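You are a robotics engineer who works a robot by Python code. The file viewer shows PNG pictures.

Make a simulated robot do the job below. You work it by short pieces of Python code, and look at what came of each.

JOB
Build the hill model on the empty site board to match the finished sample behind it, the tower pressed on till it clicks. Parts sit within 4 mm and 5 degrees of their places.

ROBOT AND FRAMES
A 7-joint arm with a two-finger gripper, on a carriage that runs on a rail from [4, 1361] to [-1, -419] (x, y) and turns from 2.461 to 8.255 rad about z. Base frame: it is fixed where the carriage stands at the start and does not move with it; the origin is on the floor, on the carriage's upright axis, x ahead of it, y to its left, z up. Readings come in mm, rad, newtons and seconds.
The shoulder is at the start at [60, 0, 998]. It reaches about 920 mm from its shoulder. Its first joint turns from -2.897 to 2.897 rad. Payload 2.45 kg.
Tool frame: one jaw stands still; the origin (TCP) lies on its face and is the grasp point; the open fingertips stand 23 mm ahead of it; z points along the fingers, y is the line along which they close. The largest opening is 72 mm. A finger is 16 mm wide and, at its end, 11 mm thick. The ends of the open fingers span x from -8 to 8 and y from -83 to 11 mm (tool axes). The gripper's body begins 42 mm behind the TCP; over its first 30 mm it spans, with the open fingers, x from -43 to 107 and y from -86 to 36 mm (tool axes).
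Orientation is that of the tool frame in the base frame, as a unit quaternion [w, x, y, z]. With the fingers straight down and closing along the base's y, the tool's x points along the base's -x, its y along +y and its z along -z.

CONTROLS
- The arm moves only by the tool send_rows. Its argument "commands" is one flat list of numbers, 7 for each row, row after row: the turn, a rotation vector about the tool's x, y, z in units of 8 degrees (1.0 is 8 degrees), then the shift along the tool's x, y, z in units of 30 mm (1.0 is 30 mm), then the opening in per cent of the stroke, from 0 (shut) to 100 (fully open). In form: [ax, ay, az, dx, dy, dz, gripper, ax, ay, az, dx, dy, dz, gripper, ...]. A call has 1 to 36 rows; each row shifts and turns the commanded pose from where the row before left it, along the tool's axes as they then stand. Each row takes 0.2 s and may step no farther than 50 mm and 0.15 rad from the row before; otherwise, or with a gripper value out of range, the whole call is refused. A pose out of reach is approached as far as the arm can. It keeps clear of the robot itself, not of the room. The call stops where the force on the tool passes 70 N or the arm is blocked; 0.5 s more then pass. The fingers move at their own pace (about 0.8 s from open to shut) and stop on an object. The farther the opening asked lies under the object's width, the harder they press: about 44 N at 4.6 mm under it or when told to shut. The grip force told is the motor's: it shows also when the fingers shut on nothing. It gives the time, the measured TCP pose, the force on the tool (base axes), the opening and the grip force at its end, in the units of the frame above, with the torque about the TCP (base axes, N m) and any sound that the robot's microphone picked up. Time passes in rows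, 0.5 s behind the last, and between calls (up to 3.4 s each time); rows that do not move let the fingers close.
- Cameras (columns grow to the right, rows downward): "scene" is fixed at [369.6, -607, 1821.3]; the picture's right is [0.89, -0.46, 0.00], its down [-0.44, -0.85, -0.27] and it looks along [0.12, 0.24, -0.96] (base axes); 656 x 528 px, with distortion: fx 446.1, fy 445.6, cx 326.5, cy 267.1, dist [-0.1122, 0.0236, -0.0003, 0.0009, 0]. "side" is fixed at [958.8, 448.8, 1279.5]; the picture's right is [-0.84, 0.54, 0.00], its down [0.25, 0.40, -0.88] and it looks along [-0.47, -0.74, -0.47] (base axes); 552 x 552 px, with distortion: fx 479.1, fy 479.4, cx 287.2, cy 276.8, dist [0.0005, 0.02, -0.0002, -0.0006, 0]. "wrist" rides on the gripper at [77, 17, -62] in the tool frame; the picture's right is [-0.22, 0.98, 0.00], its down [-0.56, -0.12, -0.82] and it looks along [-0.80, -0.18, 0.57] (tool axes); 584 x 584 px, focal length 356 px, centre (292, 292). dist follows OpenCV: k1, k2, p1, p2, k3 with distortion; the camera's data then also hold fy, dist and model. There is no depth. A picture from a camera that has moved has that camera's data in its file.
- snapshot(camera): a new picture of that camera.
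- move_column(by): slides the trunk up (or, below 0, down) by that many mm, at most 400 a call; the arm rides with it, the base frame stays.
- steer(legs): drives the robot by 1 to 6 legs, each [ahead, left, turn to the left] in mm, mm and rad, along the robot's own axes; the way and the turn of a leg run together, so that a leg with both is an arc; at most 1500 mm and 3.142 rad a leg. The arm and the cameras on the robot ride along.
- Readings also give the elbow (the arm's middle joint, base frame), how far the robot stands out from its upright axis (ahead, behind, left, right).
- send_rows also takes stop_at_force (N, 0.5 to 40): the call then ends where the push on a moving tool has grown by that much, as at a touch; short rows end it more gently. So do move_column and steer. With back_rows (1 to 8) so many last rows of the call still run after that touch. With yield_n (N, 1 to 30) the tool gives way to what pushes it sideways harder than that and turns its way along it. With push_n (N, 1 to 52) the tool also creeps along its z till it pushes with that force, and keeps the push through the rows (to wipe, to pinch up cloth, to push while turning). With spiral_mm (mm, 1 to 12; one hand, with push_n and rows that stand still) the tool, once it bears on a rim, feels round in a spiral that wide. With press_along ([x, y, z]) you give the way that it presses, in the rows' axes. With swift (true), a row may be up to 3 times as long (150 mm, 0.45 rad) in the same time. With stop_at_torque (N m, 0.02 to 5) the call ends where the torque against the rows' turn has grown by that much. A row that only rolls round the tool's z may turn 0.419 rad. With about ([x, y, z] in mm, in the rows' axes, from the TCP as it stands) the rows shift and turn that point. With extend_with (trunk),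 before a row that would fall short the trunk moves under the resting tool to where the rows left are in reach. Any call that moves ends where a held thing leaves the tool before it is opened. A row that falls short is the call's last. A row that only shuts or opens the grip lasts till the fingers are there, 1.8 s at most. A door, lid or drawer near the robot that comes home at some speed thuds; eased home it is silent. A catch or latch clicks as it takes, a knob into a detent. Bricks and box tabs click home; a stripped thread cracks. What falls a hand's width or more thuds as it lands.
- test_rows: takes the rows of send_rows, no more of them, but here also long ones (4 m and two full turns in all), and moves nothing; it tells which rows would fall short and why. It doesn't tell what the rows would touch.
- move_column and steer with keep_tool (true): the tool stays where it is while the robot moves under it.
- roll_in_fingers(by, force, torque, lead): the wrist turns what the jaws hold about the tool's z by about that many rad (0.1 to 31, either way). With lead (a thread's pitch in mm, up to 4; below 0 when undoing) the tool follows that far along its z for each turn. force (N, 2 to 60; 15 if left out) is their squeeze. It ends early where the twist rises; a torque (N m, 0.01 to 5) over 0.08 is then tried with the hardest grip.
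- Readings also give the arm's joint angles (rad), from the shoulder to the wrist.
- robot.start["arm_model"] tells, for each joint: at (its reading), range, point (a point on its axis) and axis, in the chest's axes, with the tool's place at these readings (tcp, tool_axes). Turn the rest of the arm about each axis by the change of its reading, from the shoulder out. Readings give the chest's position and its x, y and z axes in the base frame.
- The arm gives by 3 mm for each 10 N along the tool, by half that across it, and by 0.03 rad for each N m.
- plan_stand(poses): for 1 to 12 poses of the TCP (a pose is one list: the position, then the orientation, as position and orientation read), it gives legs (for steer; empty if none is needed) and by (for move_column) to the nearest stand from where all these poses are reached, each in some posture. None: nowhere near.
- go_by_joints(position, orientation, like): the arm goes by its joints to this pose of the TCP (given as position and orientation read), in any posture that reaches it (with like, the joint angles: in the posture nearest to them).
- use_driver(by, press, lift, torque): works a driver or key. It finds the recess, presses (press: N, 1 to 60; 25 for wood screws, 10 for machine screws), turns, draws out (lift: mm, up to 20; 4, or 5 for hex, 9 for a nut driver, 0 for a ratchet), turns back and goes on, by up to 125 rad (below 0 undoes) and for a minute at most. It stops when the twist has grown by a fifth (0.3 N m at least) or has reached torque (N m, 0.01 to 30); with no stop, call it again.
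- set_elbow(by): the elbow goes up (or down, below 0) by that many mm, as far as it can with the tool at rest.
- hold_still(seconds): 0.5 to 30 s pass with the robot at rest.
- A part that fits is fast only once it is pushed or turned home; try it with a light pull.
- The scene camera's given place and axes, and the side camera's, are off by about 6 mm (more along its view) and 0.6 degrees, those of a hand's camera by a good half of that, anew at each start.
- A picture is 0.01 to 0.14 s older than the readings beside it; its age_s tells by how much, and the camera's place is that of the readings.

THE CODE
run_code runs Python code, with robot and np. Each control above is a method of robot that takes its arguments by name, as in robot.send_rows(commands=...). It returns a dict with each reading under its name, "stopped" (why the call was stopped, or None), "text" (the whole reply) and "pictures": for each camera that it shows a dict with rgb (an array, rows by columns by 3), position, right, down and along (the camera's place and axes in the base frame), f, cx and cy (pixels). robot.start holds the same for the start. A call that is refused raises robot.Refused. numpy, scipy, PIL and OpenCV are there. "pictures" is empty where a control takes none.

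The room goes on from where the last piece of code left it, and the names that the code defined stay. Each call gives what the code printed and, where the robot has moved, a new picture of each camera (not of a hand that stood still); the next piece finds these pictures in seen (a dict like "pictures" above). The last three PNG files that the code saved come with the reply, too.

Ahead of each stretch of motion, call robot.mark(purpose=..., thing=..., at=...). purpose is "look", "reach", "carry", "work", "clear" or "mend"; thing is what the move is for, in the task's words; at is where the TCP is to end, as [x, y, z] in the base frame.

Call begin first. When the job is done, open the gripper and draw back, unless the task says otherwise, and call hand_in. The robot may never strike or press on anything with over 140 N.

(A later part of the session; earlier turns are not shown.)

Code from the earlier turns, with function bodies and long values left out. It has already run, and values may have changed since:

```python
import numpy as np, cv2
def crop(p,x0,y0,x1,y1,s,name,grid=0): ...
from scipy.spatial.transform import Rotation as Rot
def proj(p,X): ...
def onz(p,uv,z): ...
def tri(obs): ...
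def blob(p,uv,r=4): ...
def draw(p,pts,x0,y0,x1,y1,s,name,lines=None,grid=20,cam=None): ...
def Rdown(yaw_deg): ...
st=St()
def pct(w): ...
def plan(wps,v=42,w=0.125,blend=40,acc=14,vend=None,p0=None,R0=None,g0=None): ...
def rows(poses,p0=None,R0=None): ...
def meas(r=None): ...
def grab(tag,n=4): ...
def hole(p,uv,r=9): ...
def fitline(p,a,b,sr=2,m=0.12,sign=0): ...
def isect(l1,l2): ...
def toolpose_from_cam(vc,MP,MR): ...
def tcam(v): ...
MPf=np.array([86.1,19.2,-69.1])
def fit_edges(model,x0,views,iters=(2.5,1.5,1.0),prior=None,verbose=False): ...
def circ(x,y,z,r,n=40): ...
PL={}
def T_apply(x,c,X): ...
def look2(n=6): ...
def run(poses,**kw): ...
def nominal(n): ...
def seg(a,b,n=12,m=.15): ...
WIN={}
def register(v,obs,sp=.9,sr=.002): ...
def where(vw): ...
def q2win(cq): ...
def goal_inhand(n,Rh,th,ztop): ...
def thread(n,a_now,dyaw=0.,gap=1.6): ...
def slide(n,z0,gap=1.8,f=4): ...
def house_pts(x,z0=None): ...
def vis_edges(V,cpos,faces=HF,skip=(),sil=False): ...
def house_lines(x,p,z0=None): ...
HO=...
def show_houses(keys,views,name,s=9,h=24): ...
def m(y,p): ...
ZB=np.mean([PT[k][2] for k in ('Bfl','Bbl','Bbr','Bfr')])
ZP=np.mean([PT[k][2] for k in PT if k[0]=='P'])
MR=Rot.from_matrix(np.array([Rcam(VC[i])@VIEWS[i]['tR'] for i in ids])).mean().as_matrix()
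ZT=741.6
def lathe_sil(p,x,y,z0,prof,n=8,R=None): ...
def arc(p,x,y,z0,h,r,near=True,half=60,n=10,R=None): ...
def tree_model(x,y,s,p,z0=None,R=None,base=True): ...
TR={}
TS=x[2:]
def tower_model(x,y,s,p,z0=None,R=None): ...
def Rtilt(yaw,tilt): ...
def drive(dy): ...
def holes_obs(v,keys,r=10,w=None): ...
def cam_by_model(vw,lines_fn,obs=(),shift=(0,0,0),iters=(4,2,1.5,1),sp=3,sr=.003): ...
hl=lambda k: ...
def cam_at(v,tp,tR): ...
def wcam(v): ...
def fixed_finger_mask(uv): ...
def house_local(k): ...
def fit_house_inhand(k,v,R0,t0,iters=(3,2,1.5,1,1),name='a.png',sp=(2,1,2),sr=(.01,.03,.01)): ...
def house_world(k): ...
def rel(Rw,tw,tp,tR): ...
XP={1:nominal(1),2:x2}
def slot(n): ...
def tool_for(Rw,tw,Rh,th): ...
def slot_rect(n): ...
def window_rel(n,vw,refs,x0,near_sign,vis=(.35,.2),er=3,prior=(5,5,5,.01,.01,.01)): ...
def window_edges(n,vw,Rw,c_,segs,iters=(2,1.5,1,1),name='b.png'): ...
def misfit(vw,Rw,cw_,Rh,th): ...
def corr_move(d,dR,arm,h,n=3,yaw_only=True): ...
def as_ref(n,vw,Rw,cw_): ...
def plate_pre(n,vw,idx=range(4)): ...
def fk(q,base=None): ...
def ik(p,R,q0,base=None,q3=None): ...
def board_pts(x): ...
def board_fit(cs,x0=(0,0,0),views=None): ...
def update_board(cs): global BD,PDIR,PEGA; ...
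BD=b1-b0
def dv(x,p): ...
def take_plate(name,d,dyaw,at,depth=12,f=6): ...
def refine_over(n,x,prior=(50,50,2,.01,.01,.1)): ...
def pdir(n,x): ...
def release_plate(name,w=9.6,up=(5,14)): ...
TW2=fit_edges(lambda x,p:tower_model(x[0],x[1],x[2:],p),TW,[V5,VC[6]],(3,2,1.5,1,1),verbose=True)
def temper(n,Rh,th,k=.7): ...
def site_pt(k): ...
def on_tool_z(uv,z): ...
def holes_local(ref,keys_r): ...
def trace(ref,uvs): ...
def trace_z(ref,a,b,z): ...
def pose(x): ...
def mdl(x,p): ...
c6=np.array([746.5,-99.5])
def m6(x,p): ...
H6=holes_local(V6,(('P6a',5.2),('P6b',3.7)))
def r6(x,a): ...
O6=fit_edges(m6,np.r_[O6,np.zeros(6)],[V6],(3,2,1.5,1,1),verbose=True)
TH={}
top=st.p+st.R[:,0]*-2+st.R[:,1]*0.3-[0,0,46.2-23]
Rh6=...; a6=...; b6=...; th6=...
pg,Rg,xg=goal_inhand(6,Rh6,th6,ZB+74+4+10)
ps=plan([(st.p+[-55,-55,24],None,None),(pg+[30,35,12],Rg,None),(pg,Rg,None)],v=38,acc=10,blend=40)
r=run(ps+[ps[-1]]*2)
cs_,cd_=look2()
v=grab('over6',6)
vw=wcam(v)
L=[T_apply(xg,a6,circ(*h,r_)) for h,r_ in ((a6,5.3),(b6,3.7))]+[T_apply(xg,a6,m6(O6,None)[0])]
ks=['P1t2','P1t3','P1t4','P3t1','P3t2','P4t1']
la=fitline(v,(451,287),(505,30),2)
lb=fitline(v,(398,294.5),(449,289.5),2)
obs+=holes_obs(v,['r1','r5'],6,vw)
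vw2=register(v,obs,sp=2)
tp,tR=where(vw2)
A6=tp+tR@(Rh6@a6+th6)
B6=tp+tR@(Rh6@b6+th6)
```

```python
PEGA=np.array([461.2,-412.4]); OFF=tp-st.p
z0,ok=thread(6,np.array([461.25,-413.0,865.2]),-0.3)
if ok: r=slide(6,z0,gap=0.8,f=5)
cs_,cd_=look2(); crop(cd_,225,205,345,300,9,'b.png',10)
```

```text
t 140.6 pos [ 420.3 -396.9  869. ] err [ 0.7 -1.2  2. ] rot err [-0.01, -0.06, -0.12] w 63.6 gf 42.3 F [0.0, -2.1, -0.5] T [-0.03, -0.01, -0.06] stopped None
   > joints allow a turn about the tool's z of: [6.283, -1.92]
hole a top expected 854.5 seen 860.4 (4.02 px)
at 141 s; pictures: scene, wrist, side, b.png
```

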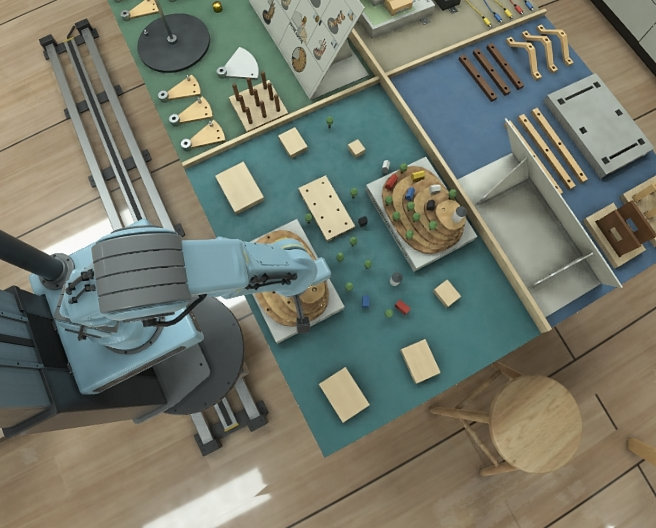

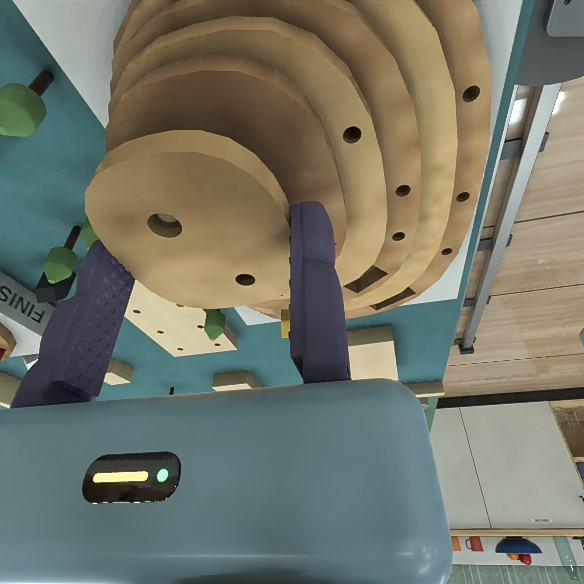

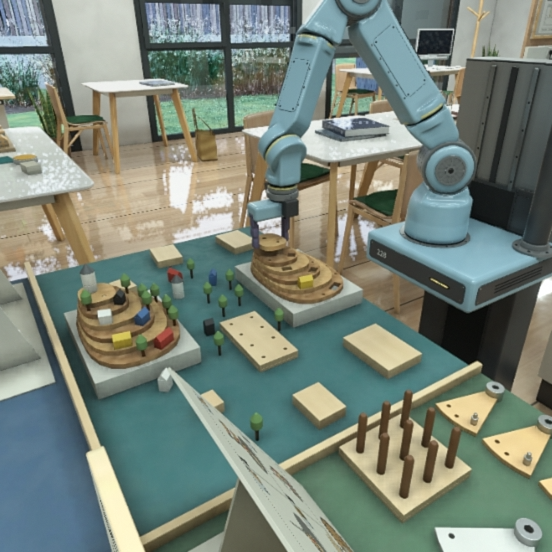

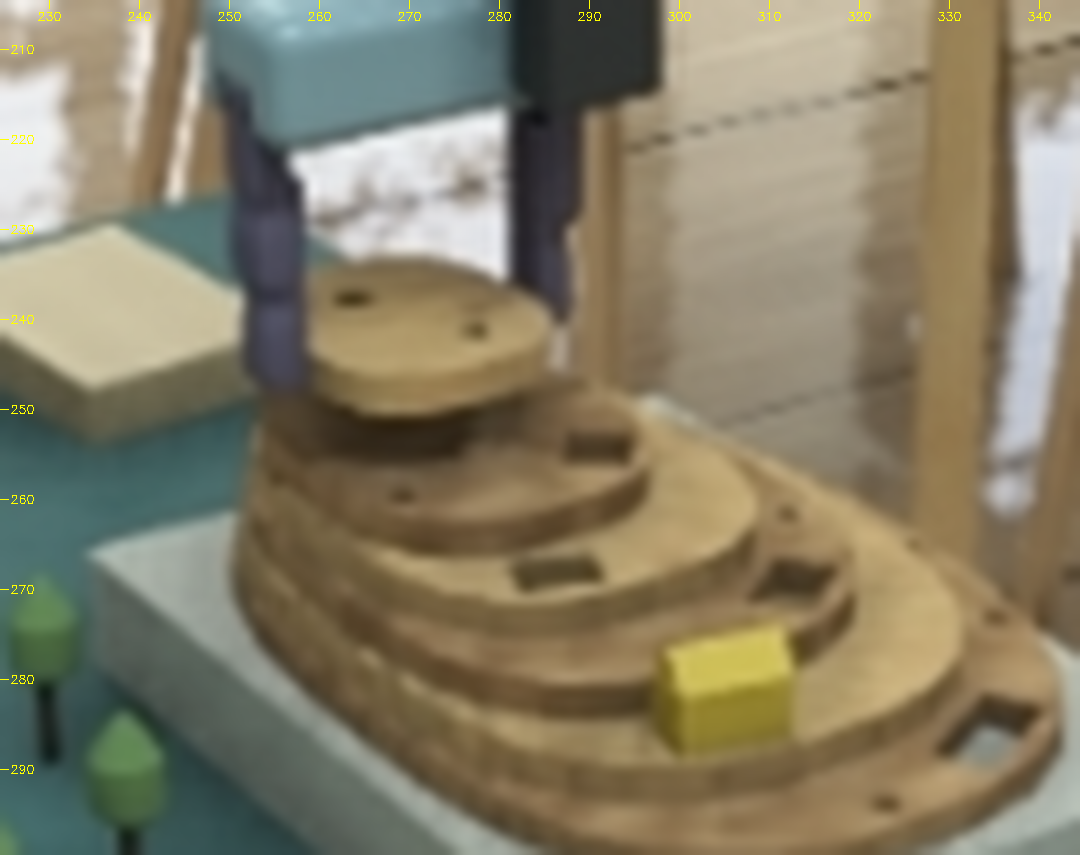

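```python
import inspect
v=grab('p6chk',3)
from PIL import Image
Image.fromarray(np.clip(v['rgb'],0,255).astype(np.uint8)).resize((1168,1168),Image.LANCZOS).save('w.png')
print(v.keys())
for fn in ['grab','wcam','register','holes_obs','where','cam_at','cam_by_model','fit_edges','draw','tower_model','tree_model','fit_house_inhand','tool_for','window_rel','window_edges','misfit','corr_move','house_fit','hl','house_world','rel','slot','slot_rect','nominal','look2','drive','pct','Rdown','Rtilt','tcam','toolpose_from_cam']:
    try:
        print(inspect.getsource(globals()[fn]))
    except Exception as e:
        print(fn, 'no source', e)
```

```text
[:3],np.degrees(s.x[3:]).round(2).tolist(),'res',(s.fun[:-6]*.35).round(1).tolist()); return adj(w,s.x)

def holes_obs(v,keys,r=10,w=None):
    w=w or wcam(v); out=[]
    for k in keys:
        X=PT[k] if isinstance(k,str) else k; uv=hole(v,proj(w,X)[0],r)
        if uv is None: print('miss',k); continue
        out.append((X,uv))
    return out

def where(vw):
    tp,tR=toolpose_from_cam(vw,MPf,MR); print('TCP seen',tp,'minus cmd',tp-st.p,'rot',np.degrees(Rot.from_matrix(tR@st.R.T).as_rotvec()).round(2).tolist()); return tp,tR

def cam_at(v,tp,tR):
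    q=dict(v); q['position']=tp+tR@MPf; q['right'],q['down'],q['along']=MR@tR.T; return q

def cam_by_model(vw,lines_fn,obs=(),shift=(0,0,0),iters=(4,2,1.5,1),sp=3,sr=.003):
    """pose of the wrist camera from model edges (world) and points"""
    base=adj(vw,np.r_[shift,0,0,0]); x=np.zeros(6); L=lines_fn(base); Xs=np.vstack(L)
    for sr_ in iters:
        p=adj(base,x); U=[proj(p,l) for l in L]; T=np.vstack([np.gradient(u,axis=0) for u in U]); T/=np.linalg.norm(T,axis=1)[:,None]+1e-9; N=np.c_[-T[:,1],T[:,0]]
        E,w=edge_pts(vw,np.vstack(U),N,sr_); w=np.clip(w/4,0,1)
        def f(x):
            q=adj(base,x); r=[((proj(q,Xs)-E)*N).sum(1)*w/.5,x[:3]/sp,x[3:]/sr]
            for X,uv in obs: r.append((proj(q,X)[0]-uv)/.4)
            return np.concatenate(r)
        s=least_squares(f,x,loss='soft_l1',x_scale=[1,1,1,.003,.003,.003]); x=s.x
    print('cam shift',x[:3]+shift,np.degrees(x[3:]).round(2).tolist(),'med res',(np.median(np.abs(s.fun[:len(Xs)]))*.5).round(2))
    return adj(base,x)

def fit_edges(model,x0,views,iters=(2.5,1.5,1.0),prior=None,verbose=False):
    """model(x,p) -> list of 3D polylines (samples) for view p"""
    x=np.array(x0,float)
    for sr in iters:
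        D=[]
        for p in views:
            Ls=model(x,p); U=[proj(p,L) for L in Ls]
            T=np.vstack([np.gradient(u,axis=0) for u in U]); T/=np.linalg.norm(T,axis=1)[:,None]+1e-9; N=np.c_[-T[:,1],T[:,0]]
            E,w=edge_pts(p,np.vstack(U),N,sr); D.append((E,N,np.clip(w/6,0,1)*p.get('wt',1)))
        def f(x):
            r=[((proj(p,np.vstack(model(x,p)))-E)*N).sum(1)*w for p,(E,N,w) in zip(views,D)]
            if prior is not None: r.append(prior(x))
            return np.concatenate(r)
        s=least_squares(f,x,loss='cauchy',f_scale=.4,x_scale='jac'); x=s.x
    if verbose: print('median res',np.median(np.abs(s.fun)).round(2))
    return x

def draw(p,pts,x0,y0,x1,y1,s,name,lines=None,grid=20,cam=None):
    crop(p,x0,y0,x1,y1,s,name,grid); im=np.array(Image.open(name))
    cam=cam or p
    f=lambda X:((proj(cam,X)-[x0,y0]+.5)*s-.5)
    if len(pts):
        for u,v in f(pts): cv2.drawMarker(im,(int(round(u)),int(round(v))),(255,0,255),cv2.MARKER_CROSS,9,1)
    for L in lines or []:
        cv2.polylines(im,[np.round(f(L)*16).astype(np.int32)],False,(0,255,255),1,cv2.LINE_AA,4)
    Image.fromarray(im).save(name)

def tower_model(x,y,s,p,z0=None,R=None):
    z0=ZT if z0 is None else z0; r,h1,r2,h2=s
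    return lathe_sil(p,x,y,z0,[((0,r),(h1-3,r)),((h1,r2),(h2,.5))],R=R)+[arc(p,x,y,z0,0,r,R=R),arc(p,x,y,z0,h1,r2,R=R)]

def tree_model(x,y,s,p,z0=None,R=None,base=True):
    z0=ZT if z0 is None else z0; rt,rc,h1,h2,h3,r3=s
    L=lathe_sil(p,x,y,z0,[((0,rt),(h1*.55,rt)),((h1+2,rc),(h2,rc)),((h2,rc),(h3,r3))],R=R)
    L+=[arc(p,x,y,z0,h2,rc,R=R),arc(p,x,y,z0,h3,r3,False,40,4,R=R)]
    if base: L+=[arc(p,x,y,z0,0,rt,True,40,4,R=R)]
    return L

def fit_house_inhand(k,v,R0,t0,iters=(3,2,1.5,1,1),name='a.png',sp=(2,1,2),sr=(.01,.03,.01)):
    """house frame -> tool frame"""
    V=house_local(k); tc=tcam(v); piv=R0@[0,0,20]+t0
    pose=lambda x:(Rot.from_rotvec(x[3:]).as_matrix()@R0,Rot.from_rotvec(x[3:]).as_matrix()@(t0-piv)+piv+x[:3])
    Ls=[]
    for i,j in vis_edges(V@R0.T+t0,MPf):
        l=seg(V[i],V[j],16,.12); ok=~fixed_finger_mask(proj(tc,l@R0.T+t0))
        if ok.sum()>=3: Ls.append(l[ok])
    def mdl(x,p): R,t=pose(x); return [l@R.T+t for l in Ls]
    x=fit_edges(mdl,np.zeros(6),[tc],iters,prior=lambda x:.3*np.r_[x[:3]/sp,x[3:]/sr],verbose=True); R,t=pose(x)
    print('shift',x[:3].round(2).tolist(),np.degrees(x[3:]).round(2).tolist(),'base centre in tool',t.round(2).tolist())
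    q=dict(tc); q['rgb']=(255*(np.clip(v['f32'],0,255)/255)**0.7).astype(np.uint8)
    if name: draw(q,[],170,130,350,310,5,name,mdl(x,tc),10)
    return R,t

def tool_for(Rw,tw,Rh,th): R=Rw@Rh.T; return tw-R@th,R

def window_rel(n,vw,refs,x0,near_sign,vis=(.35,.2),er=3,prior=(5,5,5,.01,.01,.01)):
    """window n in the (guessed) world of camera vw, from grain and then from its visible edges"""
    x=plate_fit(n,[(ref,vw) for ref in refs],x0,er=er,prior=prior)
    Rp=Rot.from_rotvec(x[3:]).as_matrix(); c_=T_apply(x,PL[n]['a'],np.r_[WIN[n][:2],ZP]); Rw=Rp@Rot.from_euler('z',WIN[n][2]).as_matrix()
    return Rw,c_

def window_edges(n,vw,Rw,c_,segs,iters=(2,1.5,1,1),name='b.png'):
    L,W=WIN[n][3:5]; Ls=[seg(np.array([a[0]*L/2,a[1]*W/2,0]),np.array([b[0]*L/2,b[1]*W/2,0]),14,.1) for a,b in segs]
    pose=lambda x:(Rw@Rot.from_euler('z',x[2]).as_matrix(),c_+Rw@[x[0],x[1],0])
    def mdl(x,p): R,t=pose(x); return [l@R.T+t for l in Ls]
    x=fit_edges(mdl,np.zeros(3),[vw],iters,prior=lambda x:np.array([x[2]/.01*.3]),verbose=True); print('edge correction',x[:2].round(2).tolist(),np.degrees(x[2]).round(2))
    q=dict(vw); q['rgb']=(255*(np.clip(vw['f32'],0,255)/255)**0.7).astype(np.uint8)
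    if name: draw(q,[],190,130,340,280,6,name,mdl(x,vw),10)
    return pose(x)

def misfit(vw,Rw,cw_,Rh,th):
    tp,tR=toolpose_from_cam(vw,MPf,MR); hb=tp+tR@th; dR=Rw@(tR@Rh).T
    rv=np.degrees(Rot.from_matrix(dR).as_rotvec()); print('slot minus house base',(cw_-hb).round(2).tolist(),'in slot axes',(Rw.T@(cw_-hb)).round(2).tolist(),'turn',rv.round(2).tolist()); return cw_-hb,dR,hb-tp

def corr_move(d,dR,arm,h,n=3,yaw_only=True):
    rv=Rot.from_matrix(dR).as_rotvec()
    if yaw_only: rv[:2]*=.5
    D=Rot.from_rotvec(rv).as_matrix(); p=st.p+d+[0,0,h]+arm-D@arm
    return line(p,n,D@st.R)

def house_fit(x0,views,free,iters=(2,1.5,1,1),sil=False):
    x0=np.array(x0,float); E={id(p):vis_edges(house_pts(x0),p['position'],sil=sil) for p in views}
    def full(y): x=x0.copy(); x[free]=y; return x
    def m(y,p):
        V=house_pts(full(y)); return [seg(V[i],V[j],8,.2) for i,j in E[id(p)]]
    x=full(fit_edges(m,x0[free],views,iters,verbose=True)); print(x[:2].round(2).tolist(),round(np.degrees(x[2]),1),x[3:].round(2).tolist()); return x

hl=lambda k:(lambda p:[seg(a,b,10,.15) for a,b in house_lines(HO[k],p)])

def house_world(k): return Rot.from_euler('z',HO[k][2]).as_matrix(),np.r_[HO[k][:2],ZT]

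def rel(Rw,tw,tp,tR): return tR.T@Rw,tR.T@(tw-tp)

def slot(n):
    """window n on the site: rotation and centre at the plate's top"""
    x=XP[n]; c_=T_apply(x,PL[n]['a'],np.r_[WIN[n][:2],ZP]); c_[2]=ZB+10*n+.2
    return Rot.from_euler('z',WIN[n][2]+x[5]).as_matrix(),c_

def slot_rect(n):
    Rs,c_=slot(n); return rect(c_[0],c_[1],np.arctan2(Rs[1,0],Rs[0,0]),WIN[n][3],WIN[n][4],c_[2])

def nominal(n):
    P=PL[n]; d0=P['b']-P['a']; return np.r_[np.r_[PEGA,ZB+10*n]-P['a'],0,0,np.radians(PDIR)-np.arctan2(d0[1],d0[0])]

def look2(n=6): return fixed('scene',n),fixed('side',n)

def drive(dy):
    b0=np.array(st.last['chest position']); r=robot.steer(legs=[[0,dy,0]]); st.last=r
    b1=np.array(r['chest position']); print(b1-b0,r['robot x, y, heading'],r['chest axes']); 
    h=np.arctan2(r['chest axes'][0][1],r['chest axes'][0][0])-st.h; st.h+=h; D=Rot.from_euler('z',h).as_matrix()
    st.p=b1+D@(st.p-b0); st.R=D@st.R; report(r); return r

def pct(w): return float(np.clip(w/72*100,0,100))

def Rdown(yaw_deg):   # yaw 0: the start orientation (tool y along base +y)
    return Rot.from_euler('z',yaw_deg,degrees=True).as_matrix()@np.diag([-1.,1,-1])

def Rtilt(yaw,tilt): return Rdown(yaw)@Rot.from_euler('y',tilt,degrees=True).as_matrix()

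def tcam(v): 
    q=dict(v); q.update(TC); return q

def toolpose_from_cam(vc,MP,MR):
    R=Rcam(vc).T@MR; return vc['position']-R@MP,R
at 141 s; pictures: w.png
```

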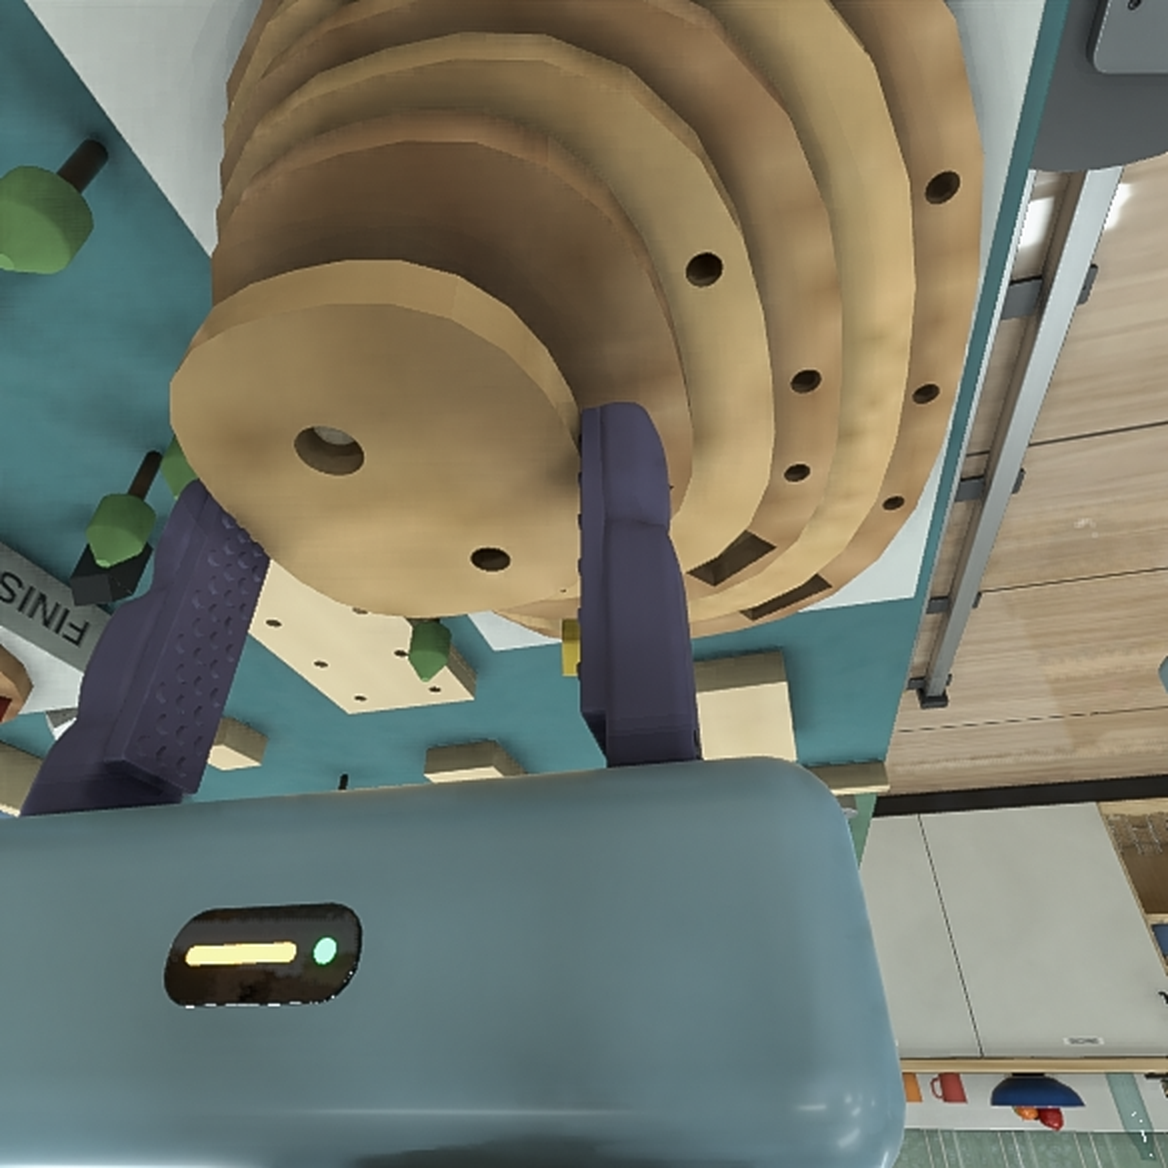

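```python
robot.mark(purpose='carry',thing='top layer',at=[419.6,-396.1,float(ZB+60+z0)])
d=st.p[2]-(ZB+60+0.2+z0); k=6
ps=[(st.p-[0,0.4,z],st.R,0.) for z in np.linspace(0,d,k+1)[1:]]
r=run(ps+[ps[-1]],stop_at_force=5)
print(st.p, st.p[2]-z0)
```

```text
t 142.2 pos [ 421.2 -397.7  850. ] err [ 1.6 -1.6  0.8] rot err [-0.09, -0.14, 0.21] w 63.6 gf 42.7 F [0.5, 0.2, -0.2] T [-0.04, 0.0, 0.04] stopped None
   > joints allow a turn about the tool's z of: [6.283, -1.92]
[ 419.6 -396.1  849.2] 836.7415802453133
at 142 s; pictures: scene, wrist, side
```

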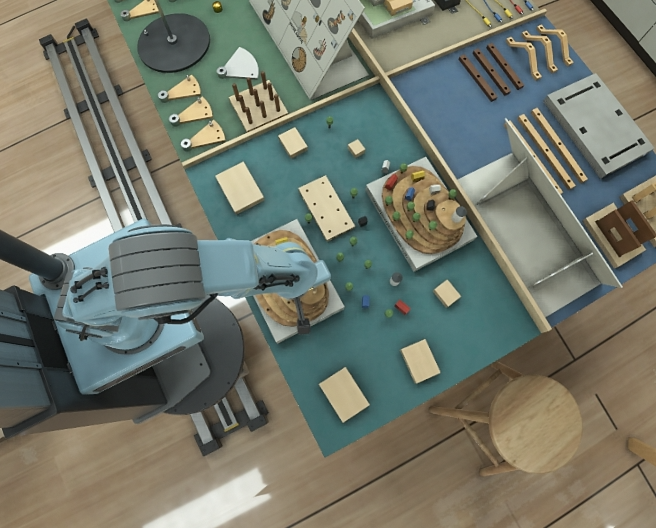

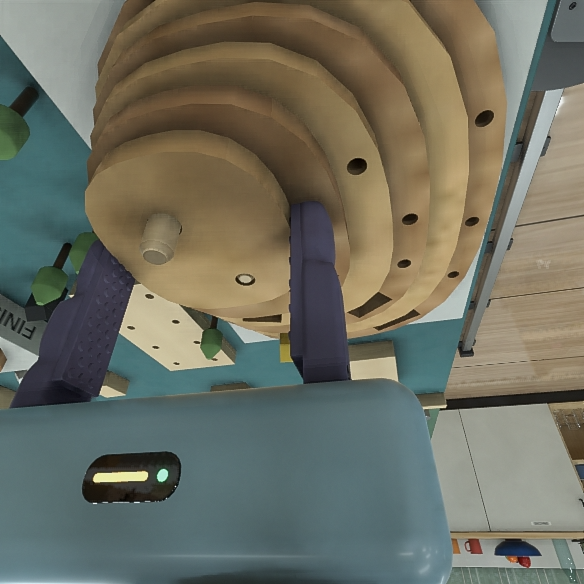

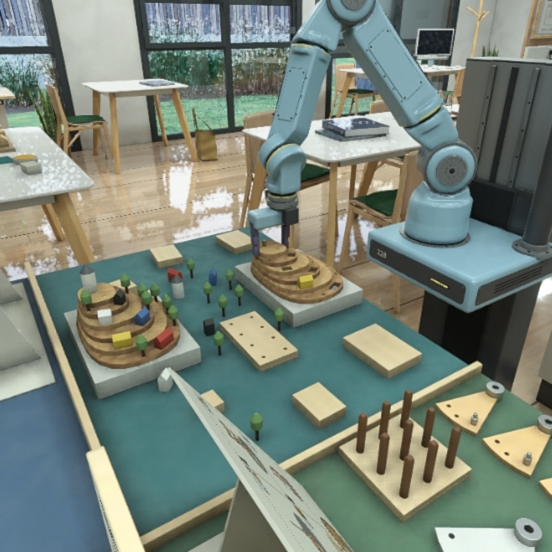

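```python
XP[1]=nominal(1)
for n in range(1,6):
    Rs,c_=slot(n); print(n,c_.round(1),round(np.degrees(np.arctan2(Rs[1,0],Rs[0,0])),1),np.round(WIN[n][3:5],2))
print(PL[1].keys())
print({k:np.round(v,2).tolist() for k,v in HO.items()})
print(TH, TR, TS, TW2)
```

```text
1 [ 386.4 -246.1  786.7] 29.7 [34.9 16.8]
2 [ 447.8 -263.8  796.7] -11.7 [29.8 16.9]
3 [ 403.7 -302.7  806.7] 38.5 [25.9 16.8]
4 [ 459.4 -322.   816.7] -17.4 [21.8 16.8]
5 [ 424.3 -356.8  826.7] 54.1 [19. 17.]
dict_keys(['X', 'mask', 'a', 'b'])
{'blue': [565.23, -476.18, 1.02, 24.5, 15.9, 24.8, 34.1], 'red': [637.86, -528.96, -1.21, 33.84, 15.9, 24.8, 34.1], 'yellow': [864.65, -580.3, -0.04, 29.07, 16.0, 24.8, 34.1], 'white': [788.65, -185.06, 0.85, 20.65, 15.9, 24.8, 34.1], 'black': [659.93, -291.87, -0.08, 17.49, 15.9, 24.8, 34.1]}
{'P1t1': array([ 428.1, -231.1,  786.5]), 'P1t2': array([ 349.6, -290.9,  786.5]), 'P1t3': array([ 345.9, -335.1,  786.5]), 'P1t4': array([ 349.2, -390.8,  786.6]), 'P3t1': array([ 381.9, -335. ,  806.5]), 'P3t2': array([ 379.9, -364.5,  806.5]), 'P4t1': array([ 400. , -404.1,  816.5]), 'P5t1': array([ 479.2, -359.4,  826.5])} {'L': array([717.1,  -2.8]), 't2': array([ 673.3, -217.8]), 't3': array([ 539.1, -226.3]), 't4': array([ 609.2, -332. ]), 't5': array([ 560.7, -353.1]), 't6': array([ 611.7, -399.9]), 't7': array([ 544.8, -427.7]), 't8': array([ 596.7, -528.1])} [ 2.9  8.8 27.  41.3 51.2  1.9] [ 655.7 -462.2   12.    39.6   12.9   56.3]
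at 142 s; pictures: none, as the robot has not moved
```

```python
def house_grip(k,yaw,gap=2.5,h=20.8,tilt=0):
    """tool pose (world) with the fixed jaw 'gap' off the gable end, finger tips h over the base"""
    R=Rtilt(yaw,tilt); c_=np.r_[HO[k][:2],ZT+h]
    return c_+R[:,1]*(HO[k][3]/2+gap)-R[:,2]*23,R
OFF=np.array([2.5,1.3,0.4])
pg,Rg=house_grip('red',np.degrees(HO['red'][2])+90)
hov=pg-OFF+[0,0,27]; g=pct(33.84+6.5)
robot.mark(purpose='clear',thing='top layer',at=[417.,-396.,892.])
p1=st.p+st.R[:,1]*2.2
ps=[(st.p,st.R,100.),(p1+[0,0,1],st.R,100.),(p1+[0,0,7],st.R,100.),(p1+[0,0,20],st.R,100.),(p1+[0,0,38],st.R,100.)]
ps2=plan([(p1+[10,-5,52],None,None),(hov+[-15,8,50],Rg,g),(hov,Rg,g)],p0=ps[-1][0],g0=100.)
print(robot.test_rows(commands=rows(ps+ps2))['text'],len(ps2))
r=run(ps)
robot.mark(purpose='reach',thing='red house',at=[float(a) for a in pg])
r=run(ps2)
v=grab('red_hover',4); vw=wcam(v)
draw(vw,[],120,60,400,340,4,'a.png',hl('red')(vw),20)
```

```text
every row is in reach 14
t 143.9 pos [ 418.2 -396.5  887.2] err [ 0.8 -0.5  0. ] rot err [-0.09, -0.14, 0.21] w 71.9 gf 0.0 F [0.1, -0.2, -0.1] T [0.0, 0.0, 0.03] stopped None
   > joints allow a turn about the tool's z of: [6.283, -1.92]
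t 147.3 pos [ 630.2 -512.   812.1] err [1.7 0.1 0.1] rot err [0.04, -0.23, 0.08] w 40.4 gf 0.1 F [0.3, 0.3, -0.4] T [-0.02, 0.03, 0.0] stopped None
   > joints allow a turn about the tool's z of: [5.585, -2.443]
at 147 s; pictures: scene, wrist, side, a.png
```

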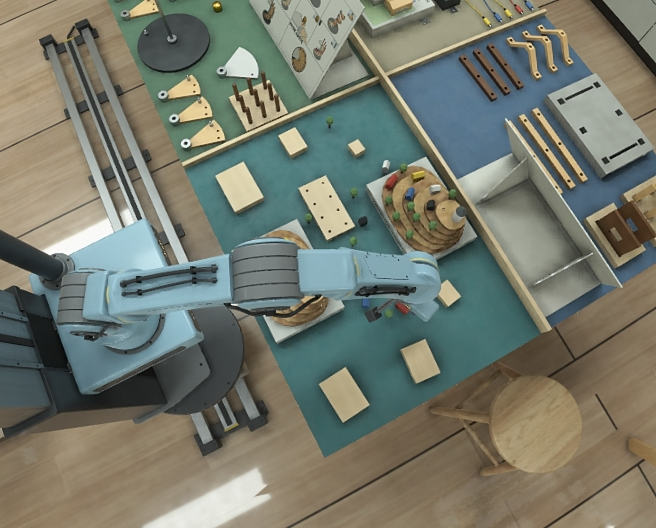

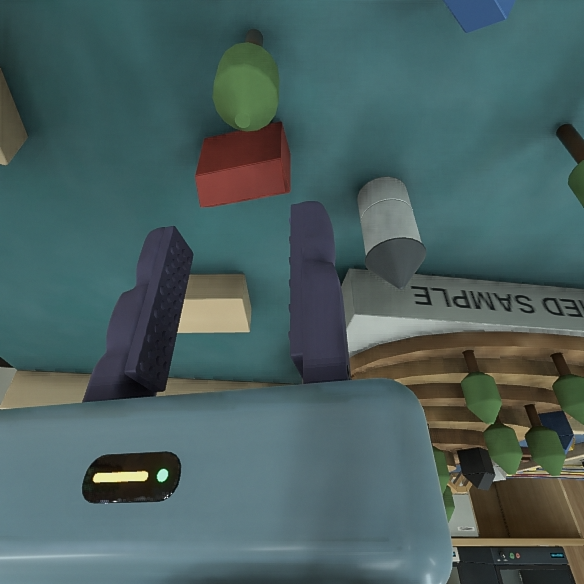

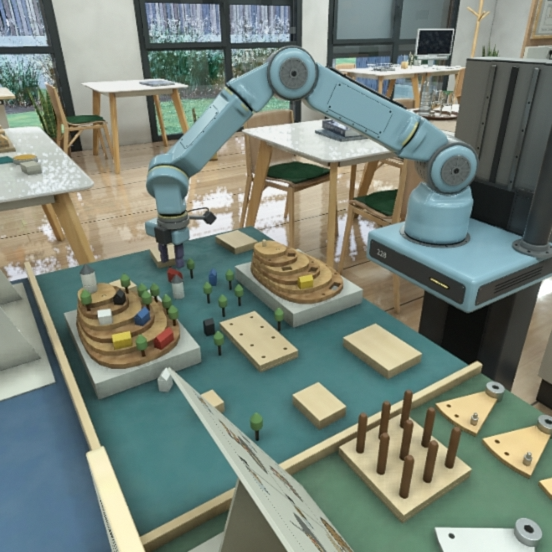

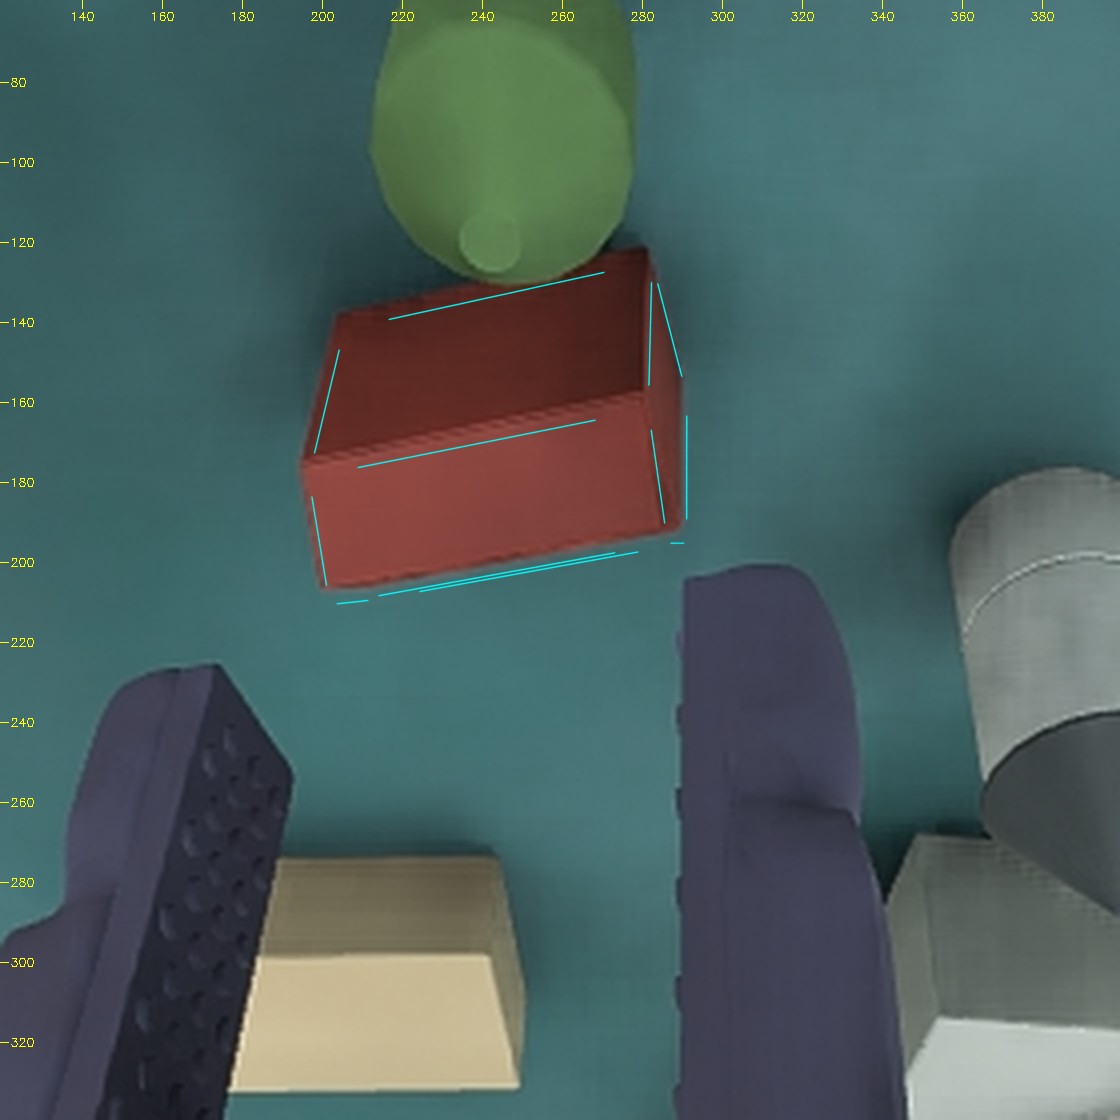

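```python
def notocc(L,p,polys):
    out=[]
    for l in L:
        uv=proj(p,l); ok=~fixed_finger_mask(uv)
        for f in polys: ok&=~f(uv)
        if ok.sum()>=3: out.append(l[ok])
    return out
disc=lambda c,r:(lambda uv:np.linalg.norm(uv-c,axis=1)<r)
lf=lambda p:notocc(hl('red')(p),p,[disc([246,97],39)])+tree_model(*TR['t8'],TS,p)+tower_model(TW2[0],TW2[1],TW2[2:],p)
vc=cam_by_model(vw,lf,shift=(1.5,0.5,0),iters=(4,2,1.5,1))
tp,tR=where(vc)
draw(vc,[],150,20,450,320,4,'a.png',lf(vc),20)
def hfit(k,vc,polys,free=[0,1,2],x0=None):
    x0=np.array(HO[k] if x0 is None else x0,float); E=vis_edges(house_pts(x0),vc['position'])
    V=house_pts(x0); keep=[]
    for i,j in E:
        l=seg(V[i],V[j],14,.12); uv=proj(vc,l); ok=~fixed_finger_mask(uv)
        for f in polys: ok&=~f(uv)
        if ok.sum()>=3: keep.append((i,j,ok))
    def full(y): x=x0.copy(); x[free]=y; return x
    def mdl(y,p): V=house_pts(full(y)); return [seg(V[i],V[j],14,.12)[ok] for i,j,ok in keep]
    y=fit_edges(mdl,x0[free],[vc],(2.5,1.5,1,1),verbose=True); x=full(y); print(x[:2].round(2).tolist(),round(np.degrees(x[2]),2),x[3:].round(2).tolist())
    return x,mdl(y,vc)
xh,L=hfit('red',vc,[disc([246,97],39)])
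xh2,L=hfit('red',vc,[disc([246,97],39)],[0,1,2,3,4,5,6])
draw(vc,[],180,100,310,230,8,'b.png',L,20)
```

```text
cam shift [1.  1.3 0.1] [-0.26, -0.11, 0.08] med res 0.35
TCP seen [ 633.  -509.7  812.6] minus cmd [4.5 2.4 0.6] rot [-0.24, -0.22, 0.12]
median res 0.21
[637.84, -528.86] -69.58 [33.84, 15.9, 24.8, 34.1]
median res 0.16
[637.7, -528.81] -69.24 [33.77, 16.2, 24.62, 34.78]
at 147 s; pictures: a.png, b.png
```

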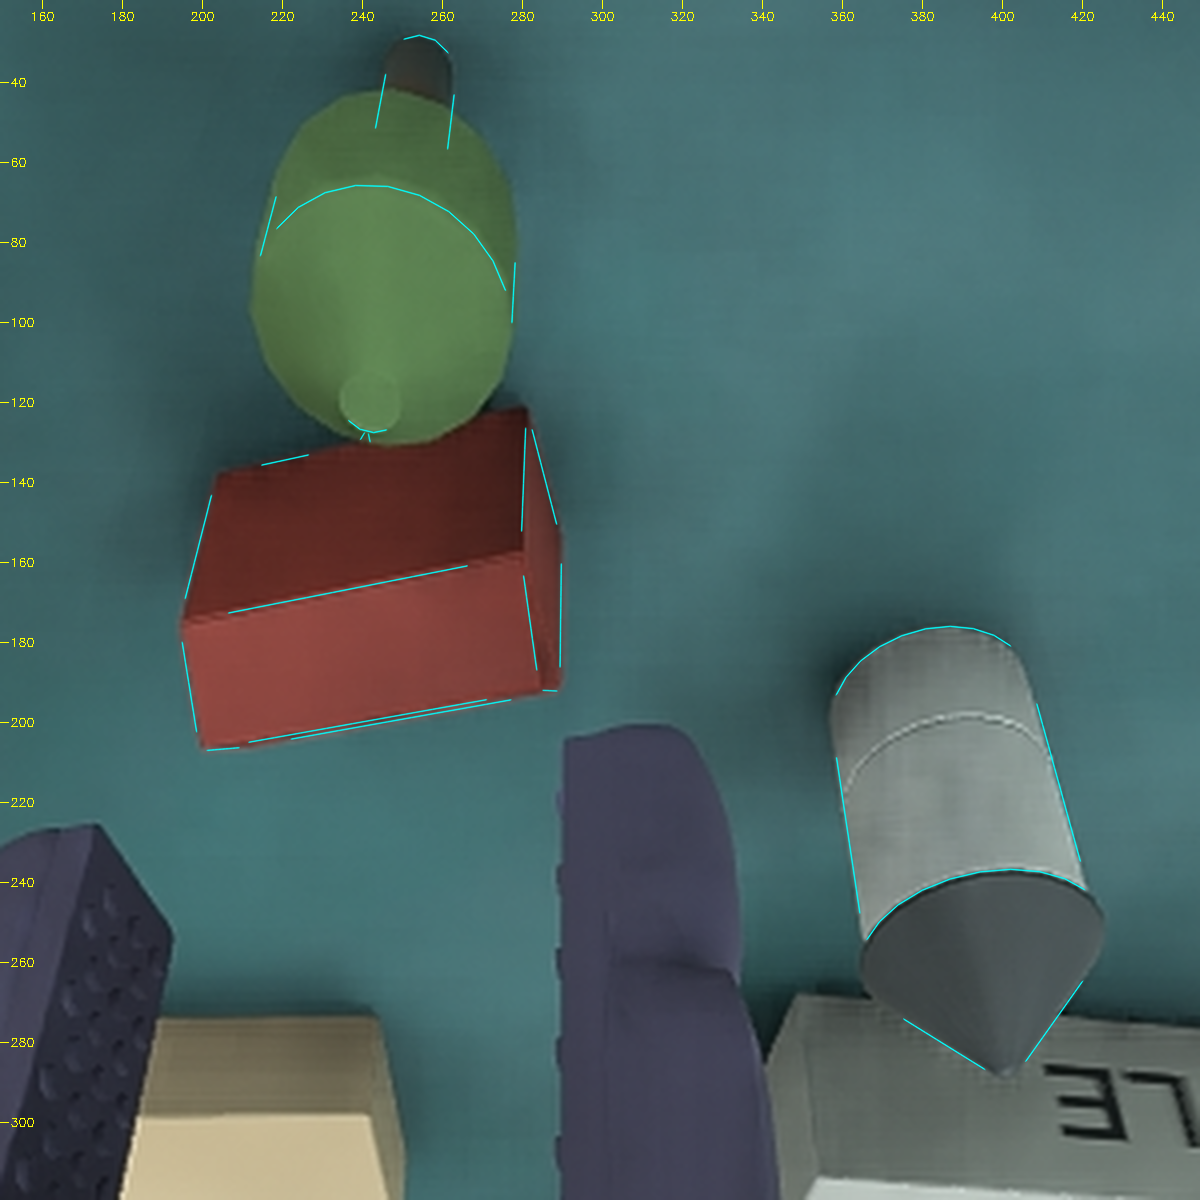

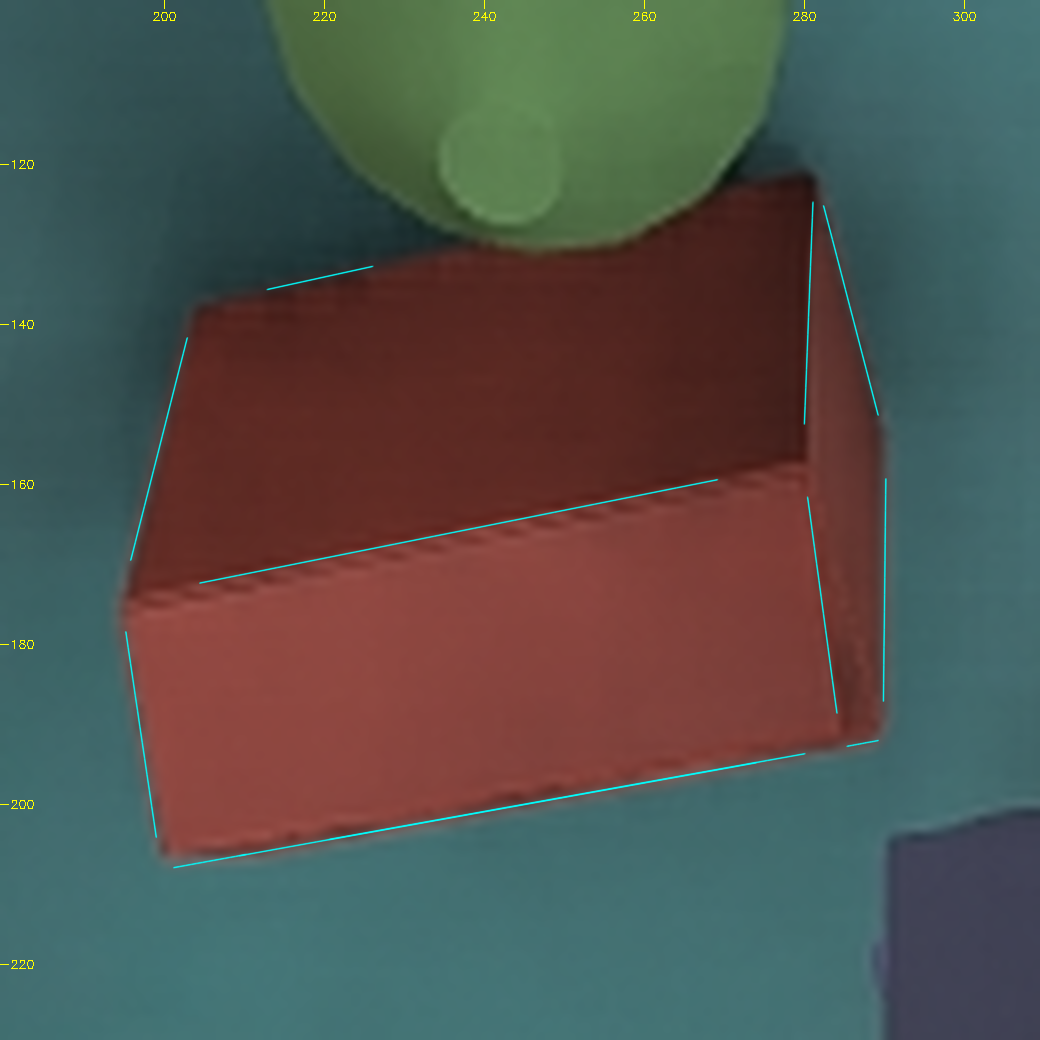

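```python
def pick_house(k,yaw,tp,tR,gap=2.5,h=20.8,tilt=0,rest=0.3):
    global OFF
    OFF=tp-st.p; pg,Rg=house_grip(k,yaw,gap,h,tilt); dR=tR@st.R.T
    Rc=Rot.from_rotvec(-Rot.from_matrix(dR).as_rotvec()*[.6,.6,1]).as_matrix()@Rg; p=pg-OFF
    dz=st.p[2]-p[2]; ps=[(p+[0,0,dz*a],Rc,st.g) for a in (.8,.5,.25,.08,0)]
    r=run(ps,stop_at_force=4)
    if r['stopped']: return None
    q=p-Rc[:,1]*(gap-rest)
    return run([(q,Rc,st.g),(q,Rc,pct(HO[k][3]-5.5)),(q,Rc,pct(HO[k][3]-5.5))])
HO['red'][:3]=list(xh[:3])
r=pick_house('red',np.degrees(HO['red'][2])+90,tp,tR)
v=grab('red_grip',4); vw=wcam(v)
tpg,tRg=toolpose_from_cam(vw,MPf,MR)
R0,t0=rel(*house_world('red'),tpg,tRg); print(t0)
Rh,th=fit_house_inhand('red',v,R0,t0)
```

```text
t 148.9 pos [ 627.6 -512.6  785.2] err [1.  0.5 0.4] rot err [0.06, 0.02, -0.01] w 40.4 gf 0.0 F [0.0, -0.6, 0.0] T [-0.02, -0.03, 0.01] stopped None
   > joints allow a turn about the tool's z of: [5.585, -2.443]
t 150.4 pos [ 628.9 -516.7  784.7] err [ 1.6 -1.6 -0.1] rot err [0.06, 0.02, -0.01] w 32.8 gf 42.1 F [-0.1, 0.3, 1.0] T [0.01, 0.01, 0.03] stopped None
   > mean force: [-0.01, 0.04, -0.02]
   > joints allow a turn about the tool's z of: [5.585, -2.443]
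[ -0.8 -16.2  43.5]
median res 0.09
shift [0.39, -0.13, 0.62] [0.23, -0.31, -0.04] base centre in tool [-0.48, -16.42, 44.16]
at 150 s; pictures: scene, wrist, side, a.png
```

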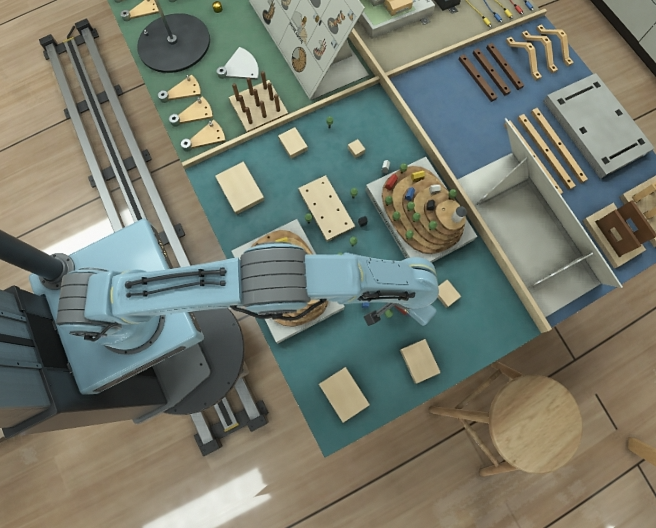

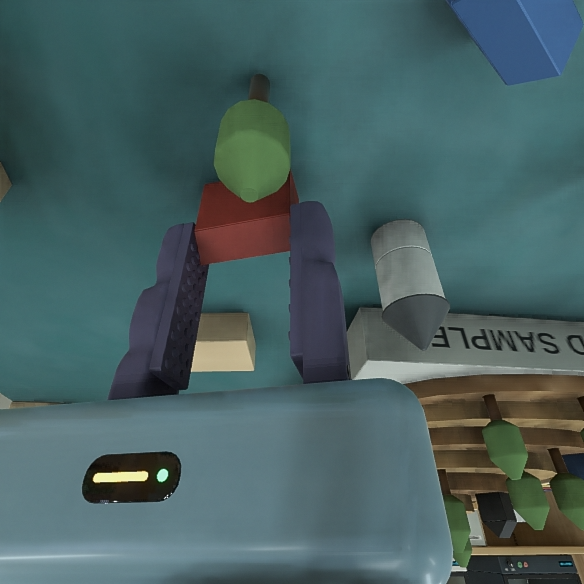

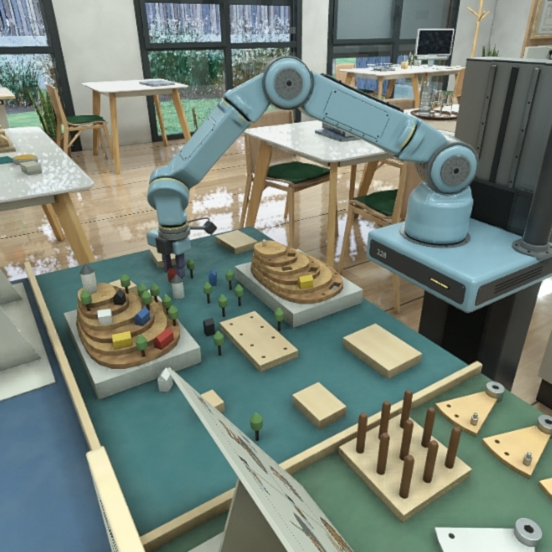

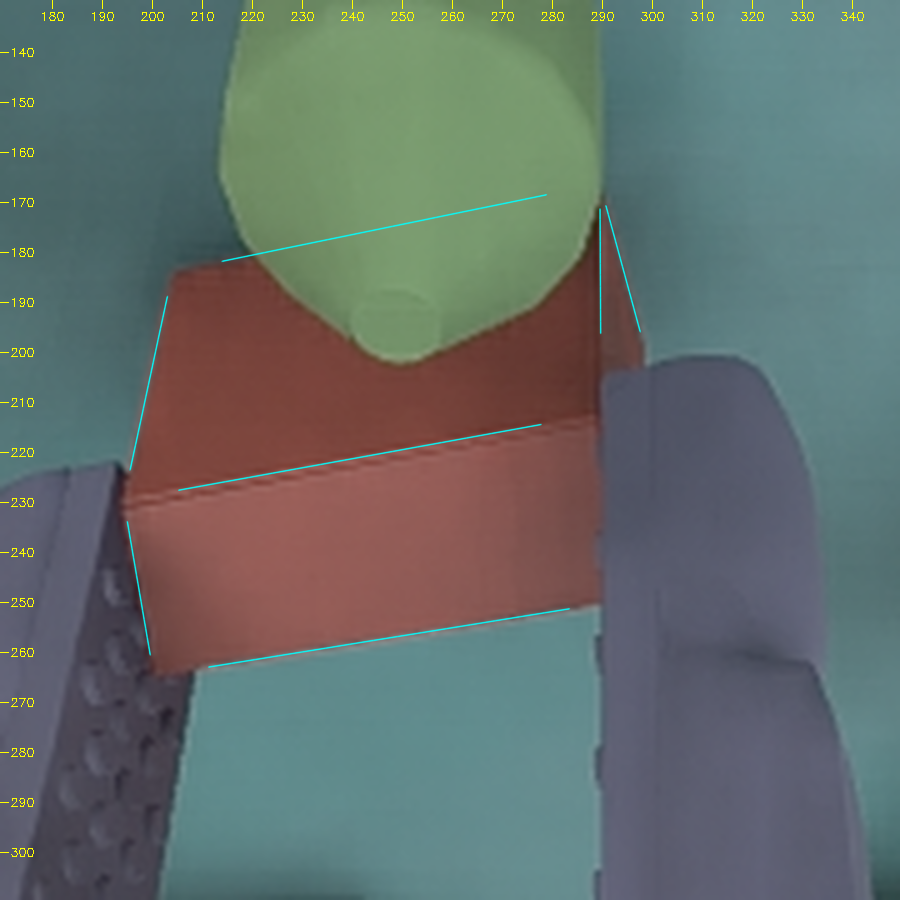

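```python
zg={'red':meas()[0][2]}
def slot_pose(n,Rh,th,yaw):
    Rs,c_=slot(n); best=None
    for s in (0,np.pi):
        Rw=Rs@Rot.from_euler('z',s).as_matrix(); p,R=tool_for(Rw,c_,Rh,th); e=Rot.from_matrix(R@Rdown(yaw).T).magnitude()
        if best is None or e<best[0]: best=(e,p,R,Rw)
    return best[1:]+(c_,)
Rh0=Rot.from_matrix(np.array([R0,Rh])).mean().as_matrix()
pt,Rt,Rw,cw=slot_pose(1,Rh0,th,-60)
print(pt,np.degrees(Rot.from_matrix(Rt@Rdown(-60.3).T).as_rotvec()))
OFF=np.array([2.3,1.5,0.3]); hov=pt-OFF+[0,0,13]
robot.mark(purpose='carry',thing='red house',at=[float(a) for a in pt-[0,0,10]])
ps=plan([(st.p+[0,0,100],None,None),(np.r_[hov[:2],895],Rt,None),(hov,Rt,None)],blend=35)
print(robot.test_rows(commands=rows(ps))['text'],len(ps))
r=run(ps)
v=grab('red_over',6); vw=wcam(v)
Rh,th=fit_house_inhand('red',v,Rh,th)
q=dict(vw); q['rgb']=(255*(np.clip(vw['f32'],0,255)/255)**0.7).astype(np.uint8)
S=slot_rect(1); draw(q,[TH[k] for k in TH],100,40,400,340,4,'b.png',[np.vstack([S,S[:1]])],20)
```

```text
[ 400.3 -237.8  831. ] [ 0.4 -0.2 -0.2]
every row is in reach 18
t 154.5 pos [ 397.7 -239.6  844.7] err [-0.3 -0.3  1. ] rot err [0.03, -0.06, 0.23] w 32.8 gf 41.9 F [-0.4, 0.2, -0.4] T [0.0, 0.0, 0.0] stopped None
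   > joints allow a turn about the tool's z of: [4.538, -5.061]
median res 0.13
shift [0.08, 0.02, -0.15] [0.02, -0.41, -0.08] base centre in tool [-0.54, -16.4, 44.01]
at 154 s; pictures: scene, wrist, side, a.png, b.png
```

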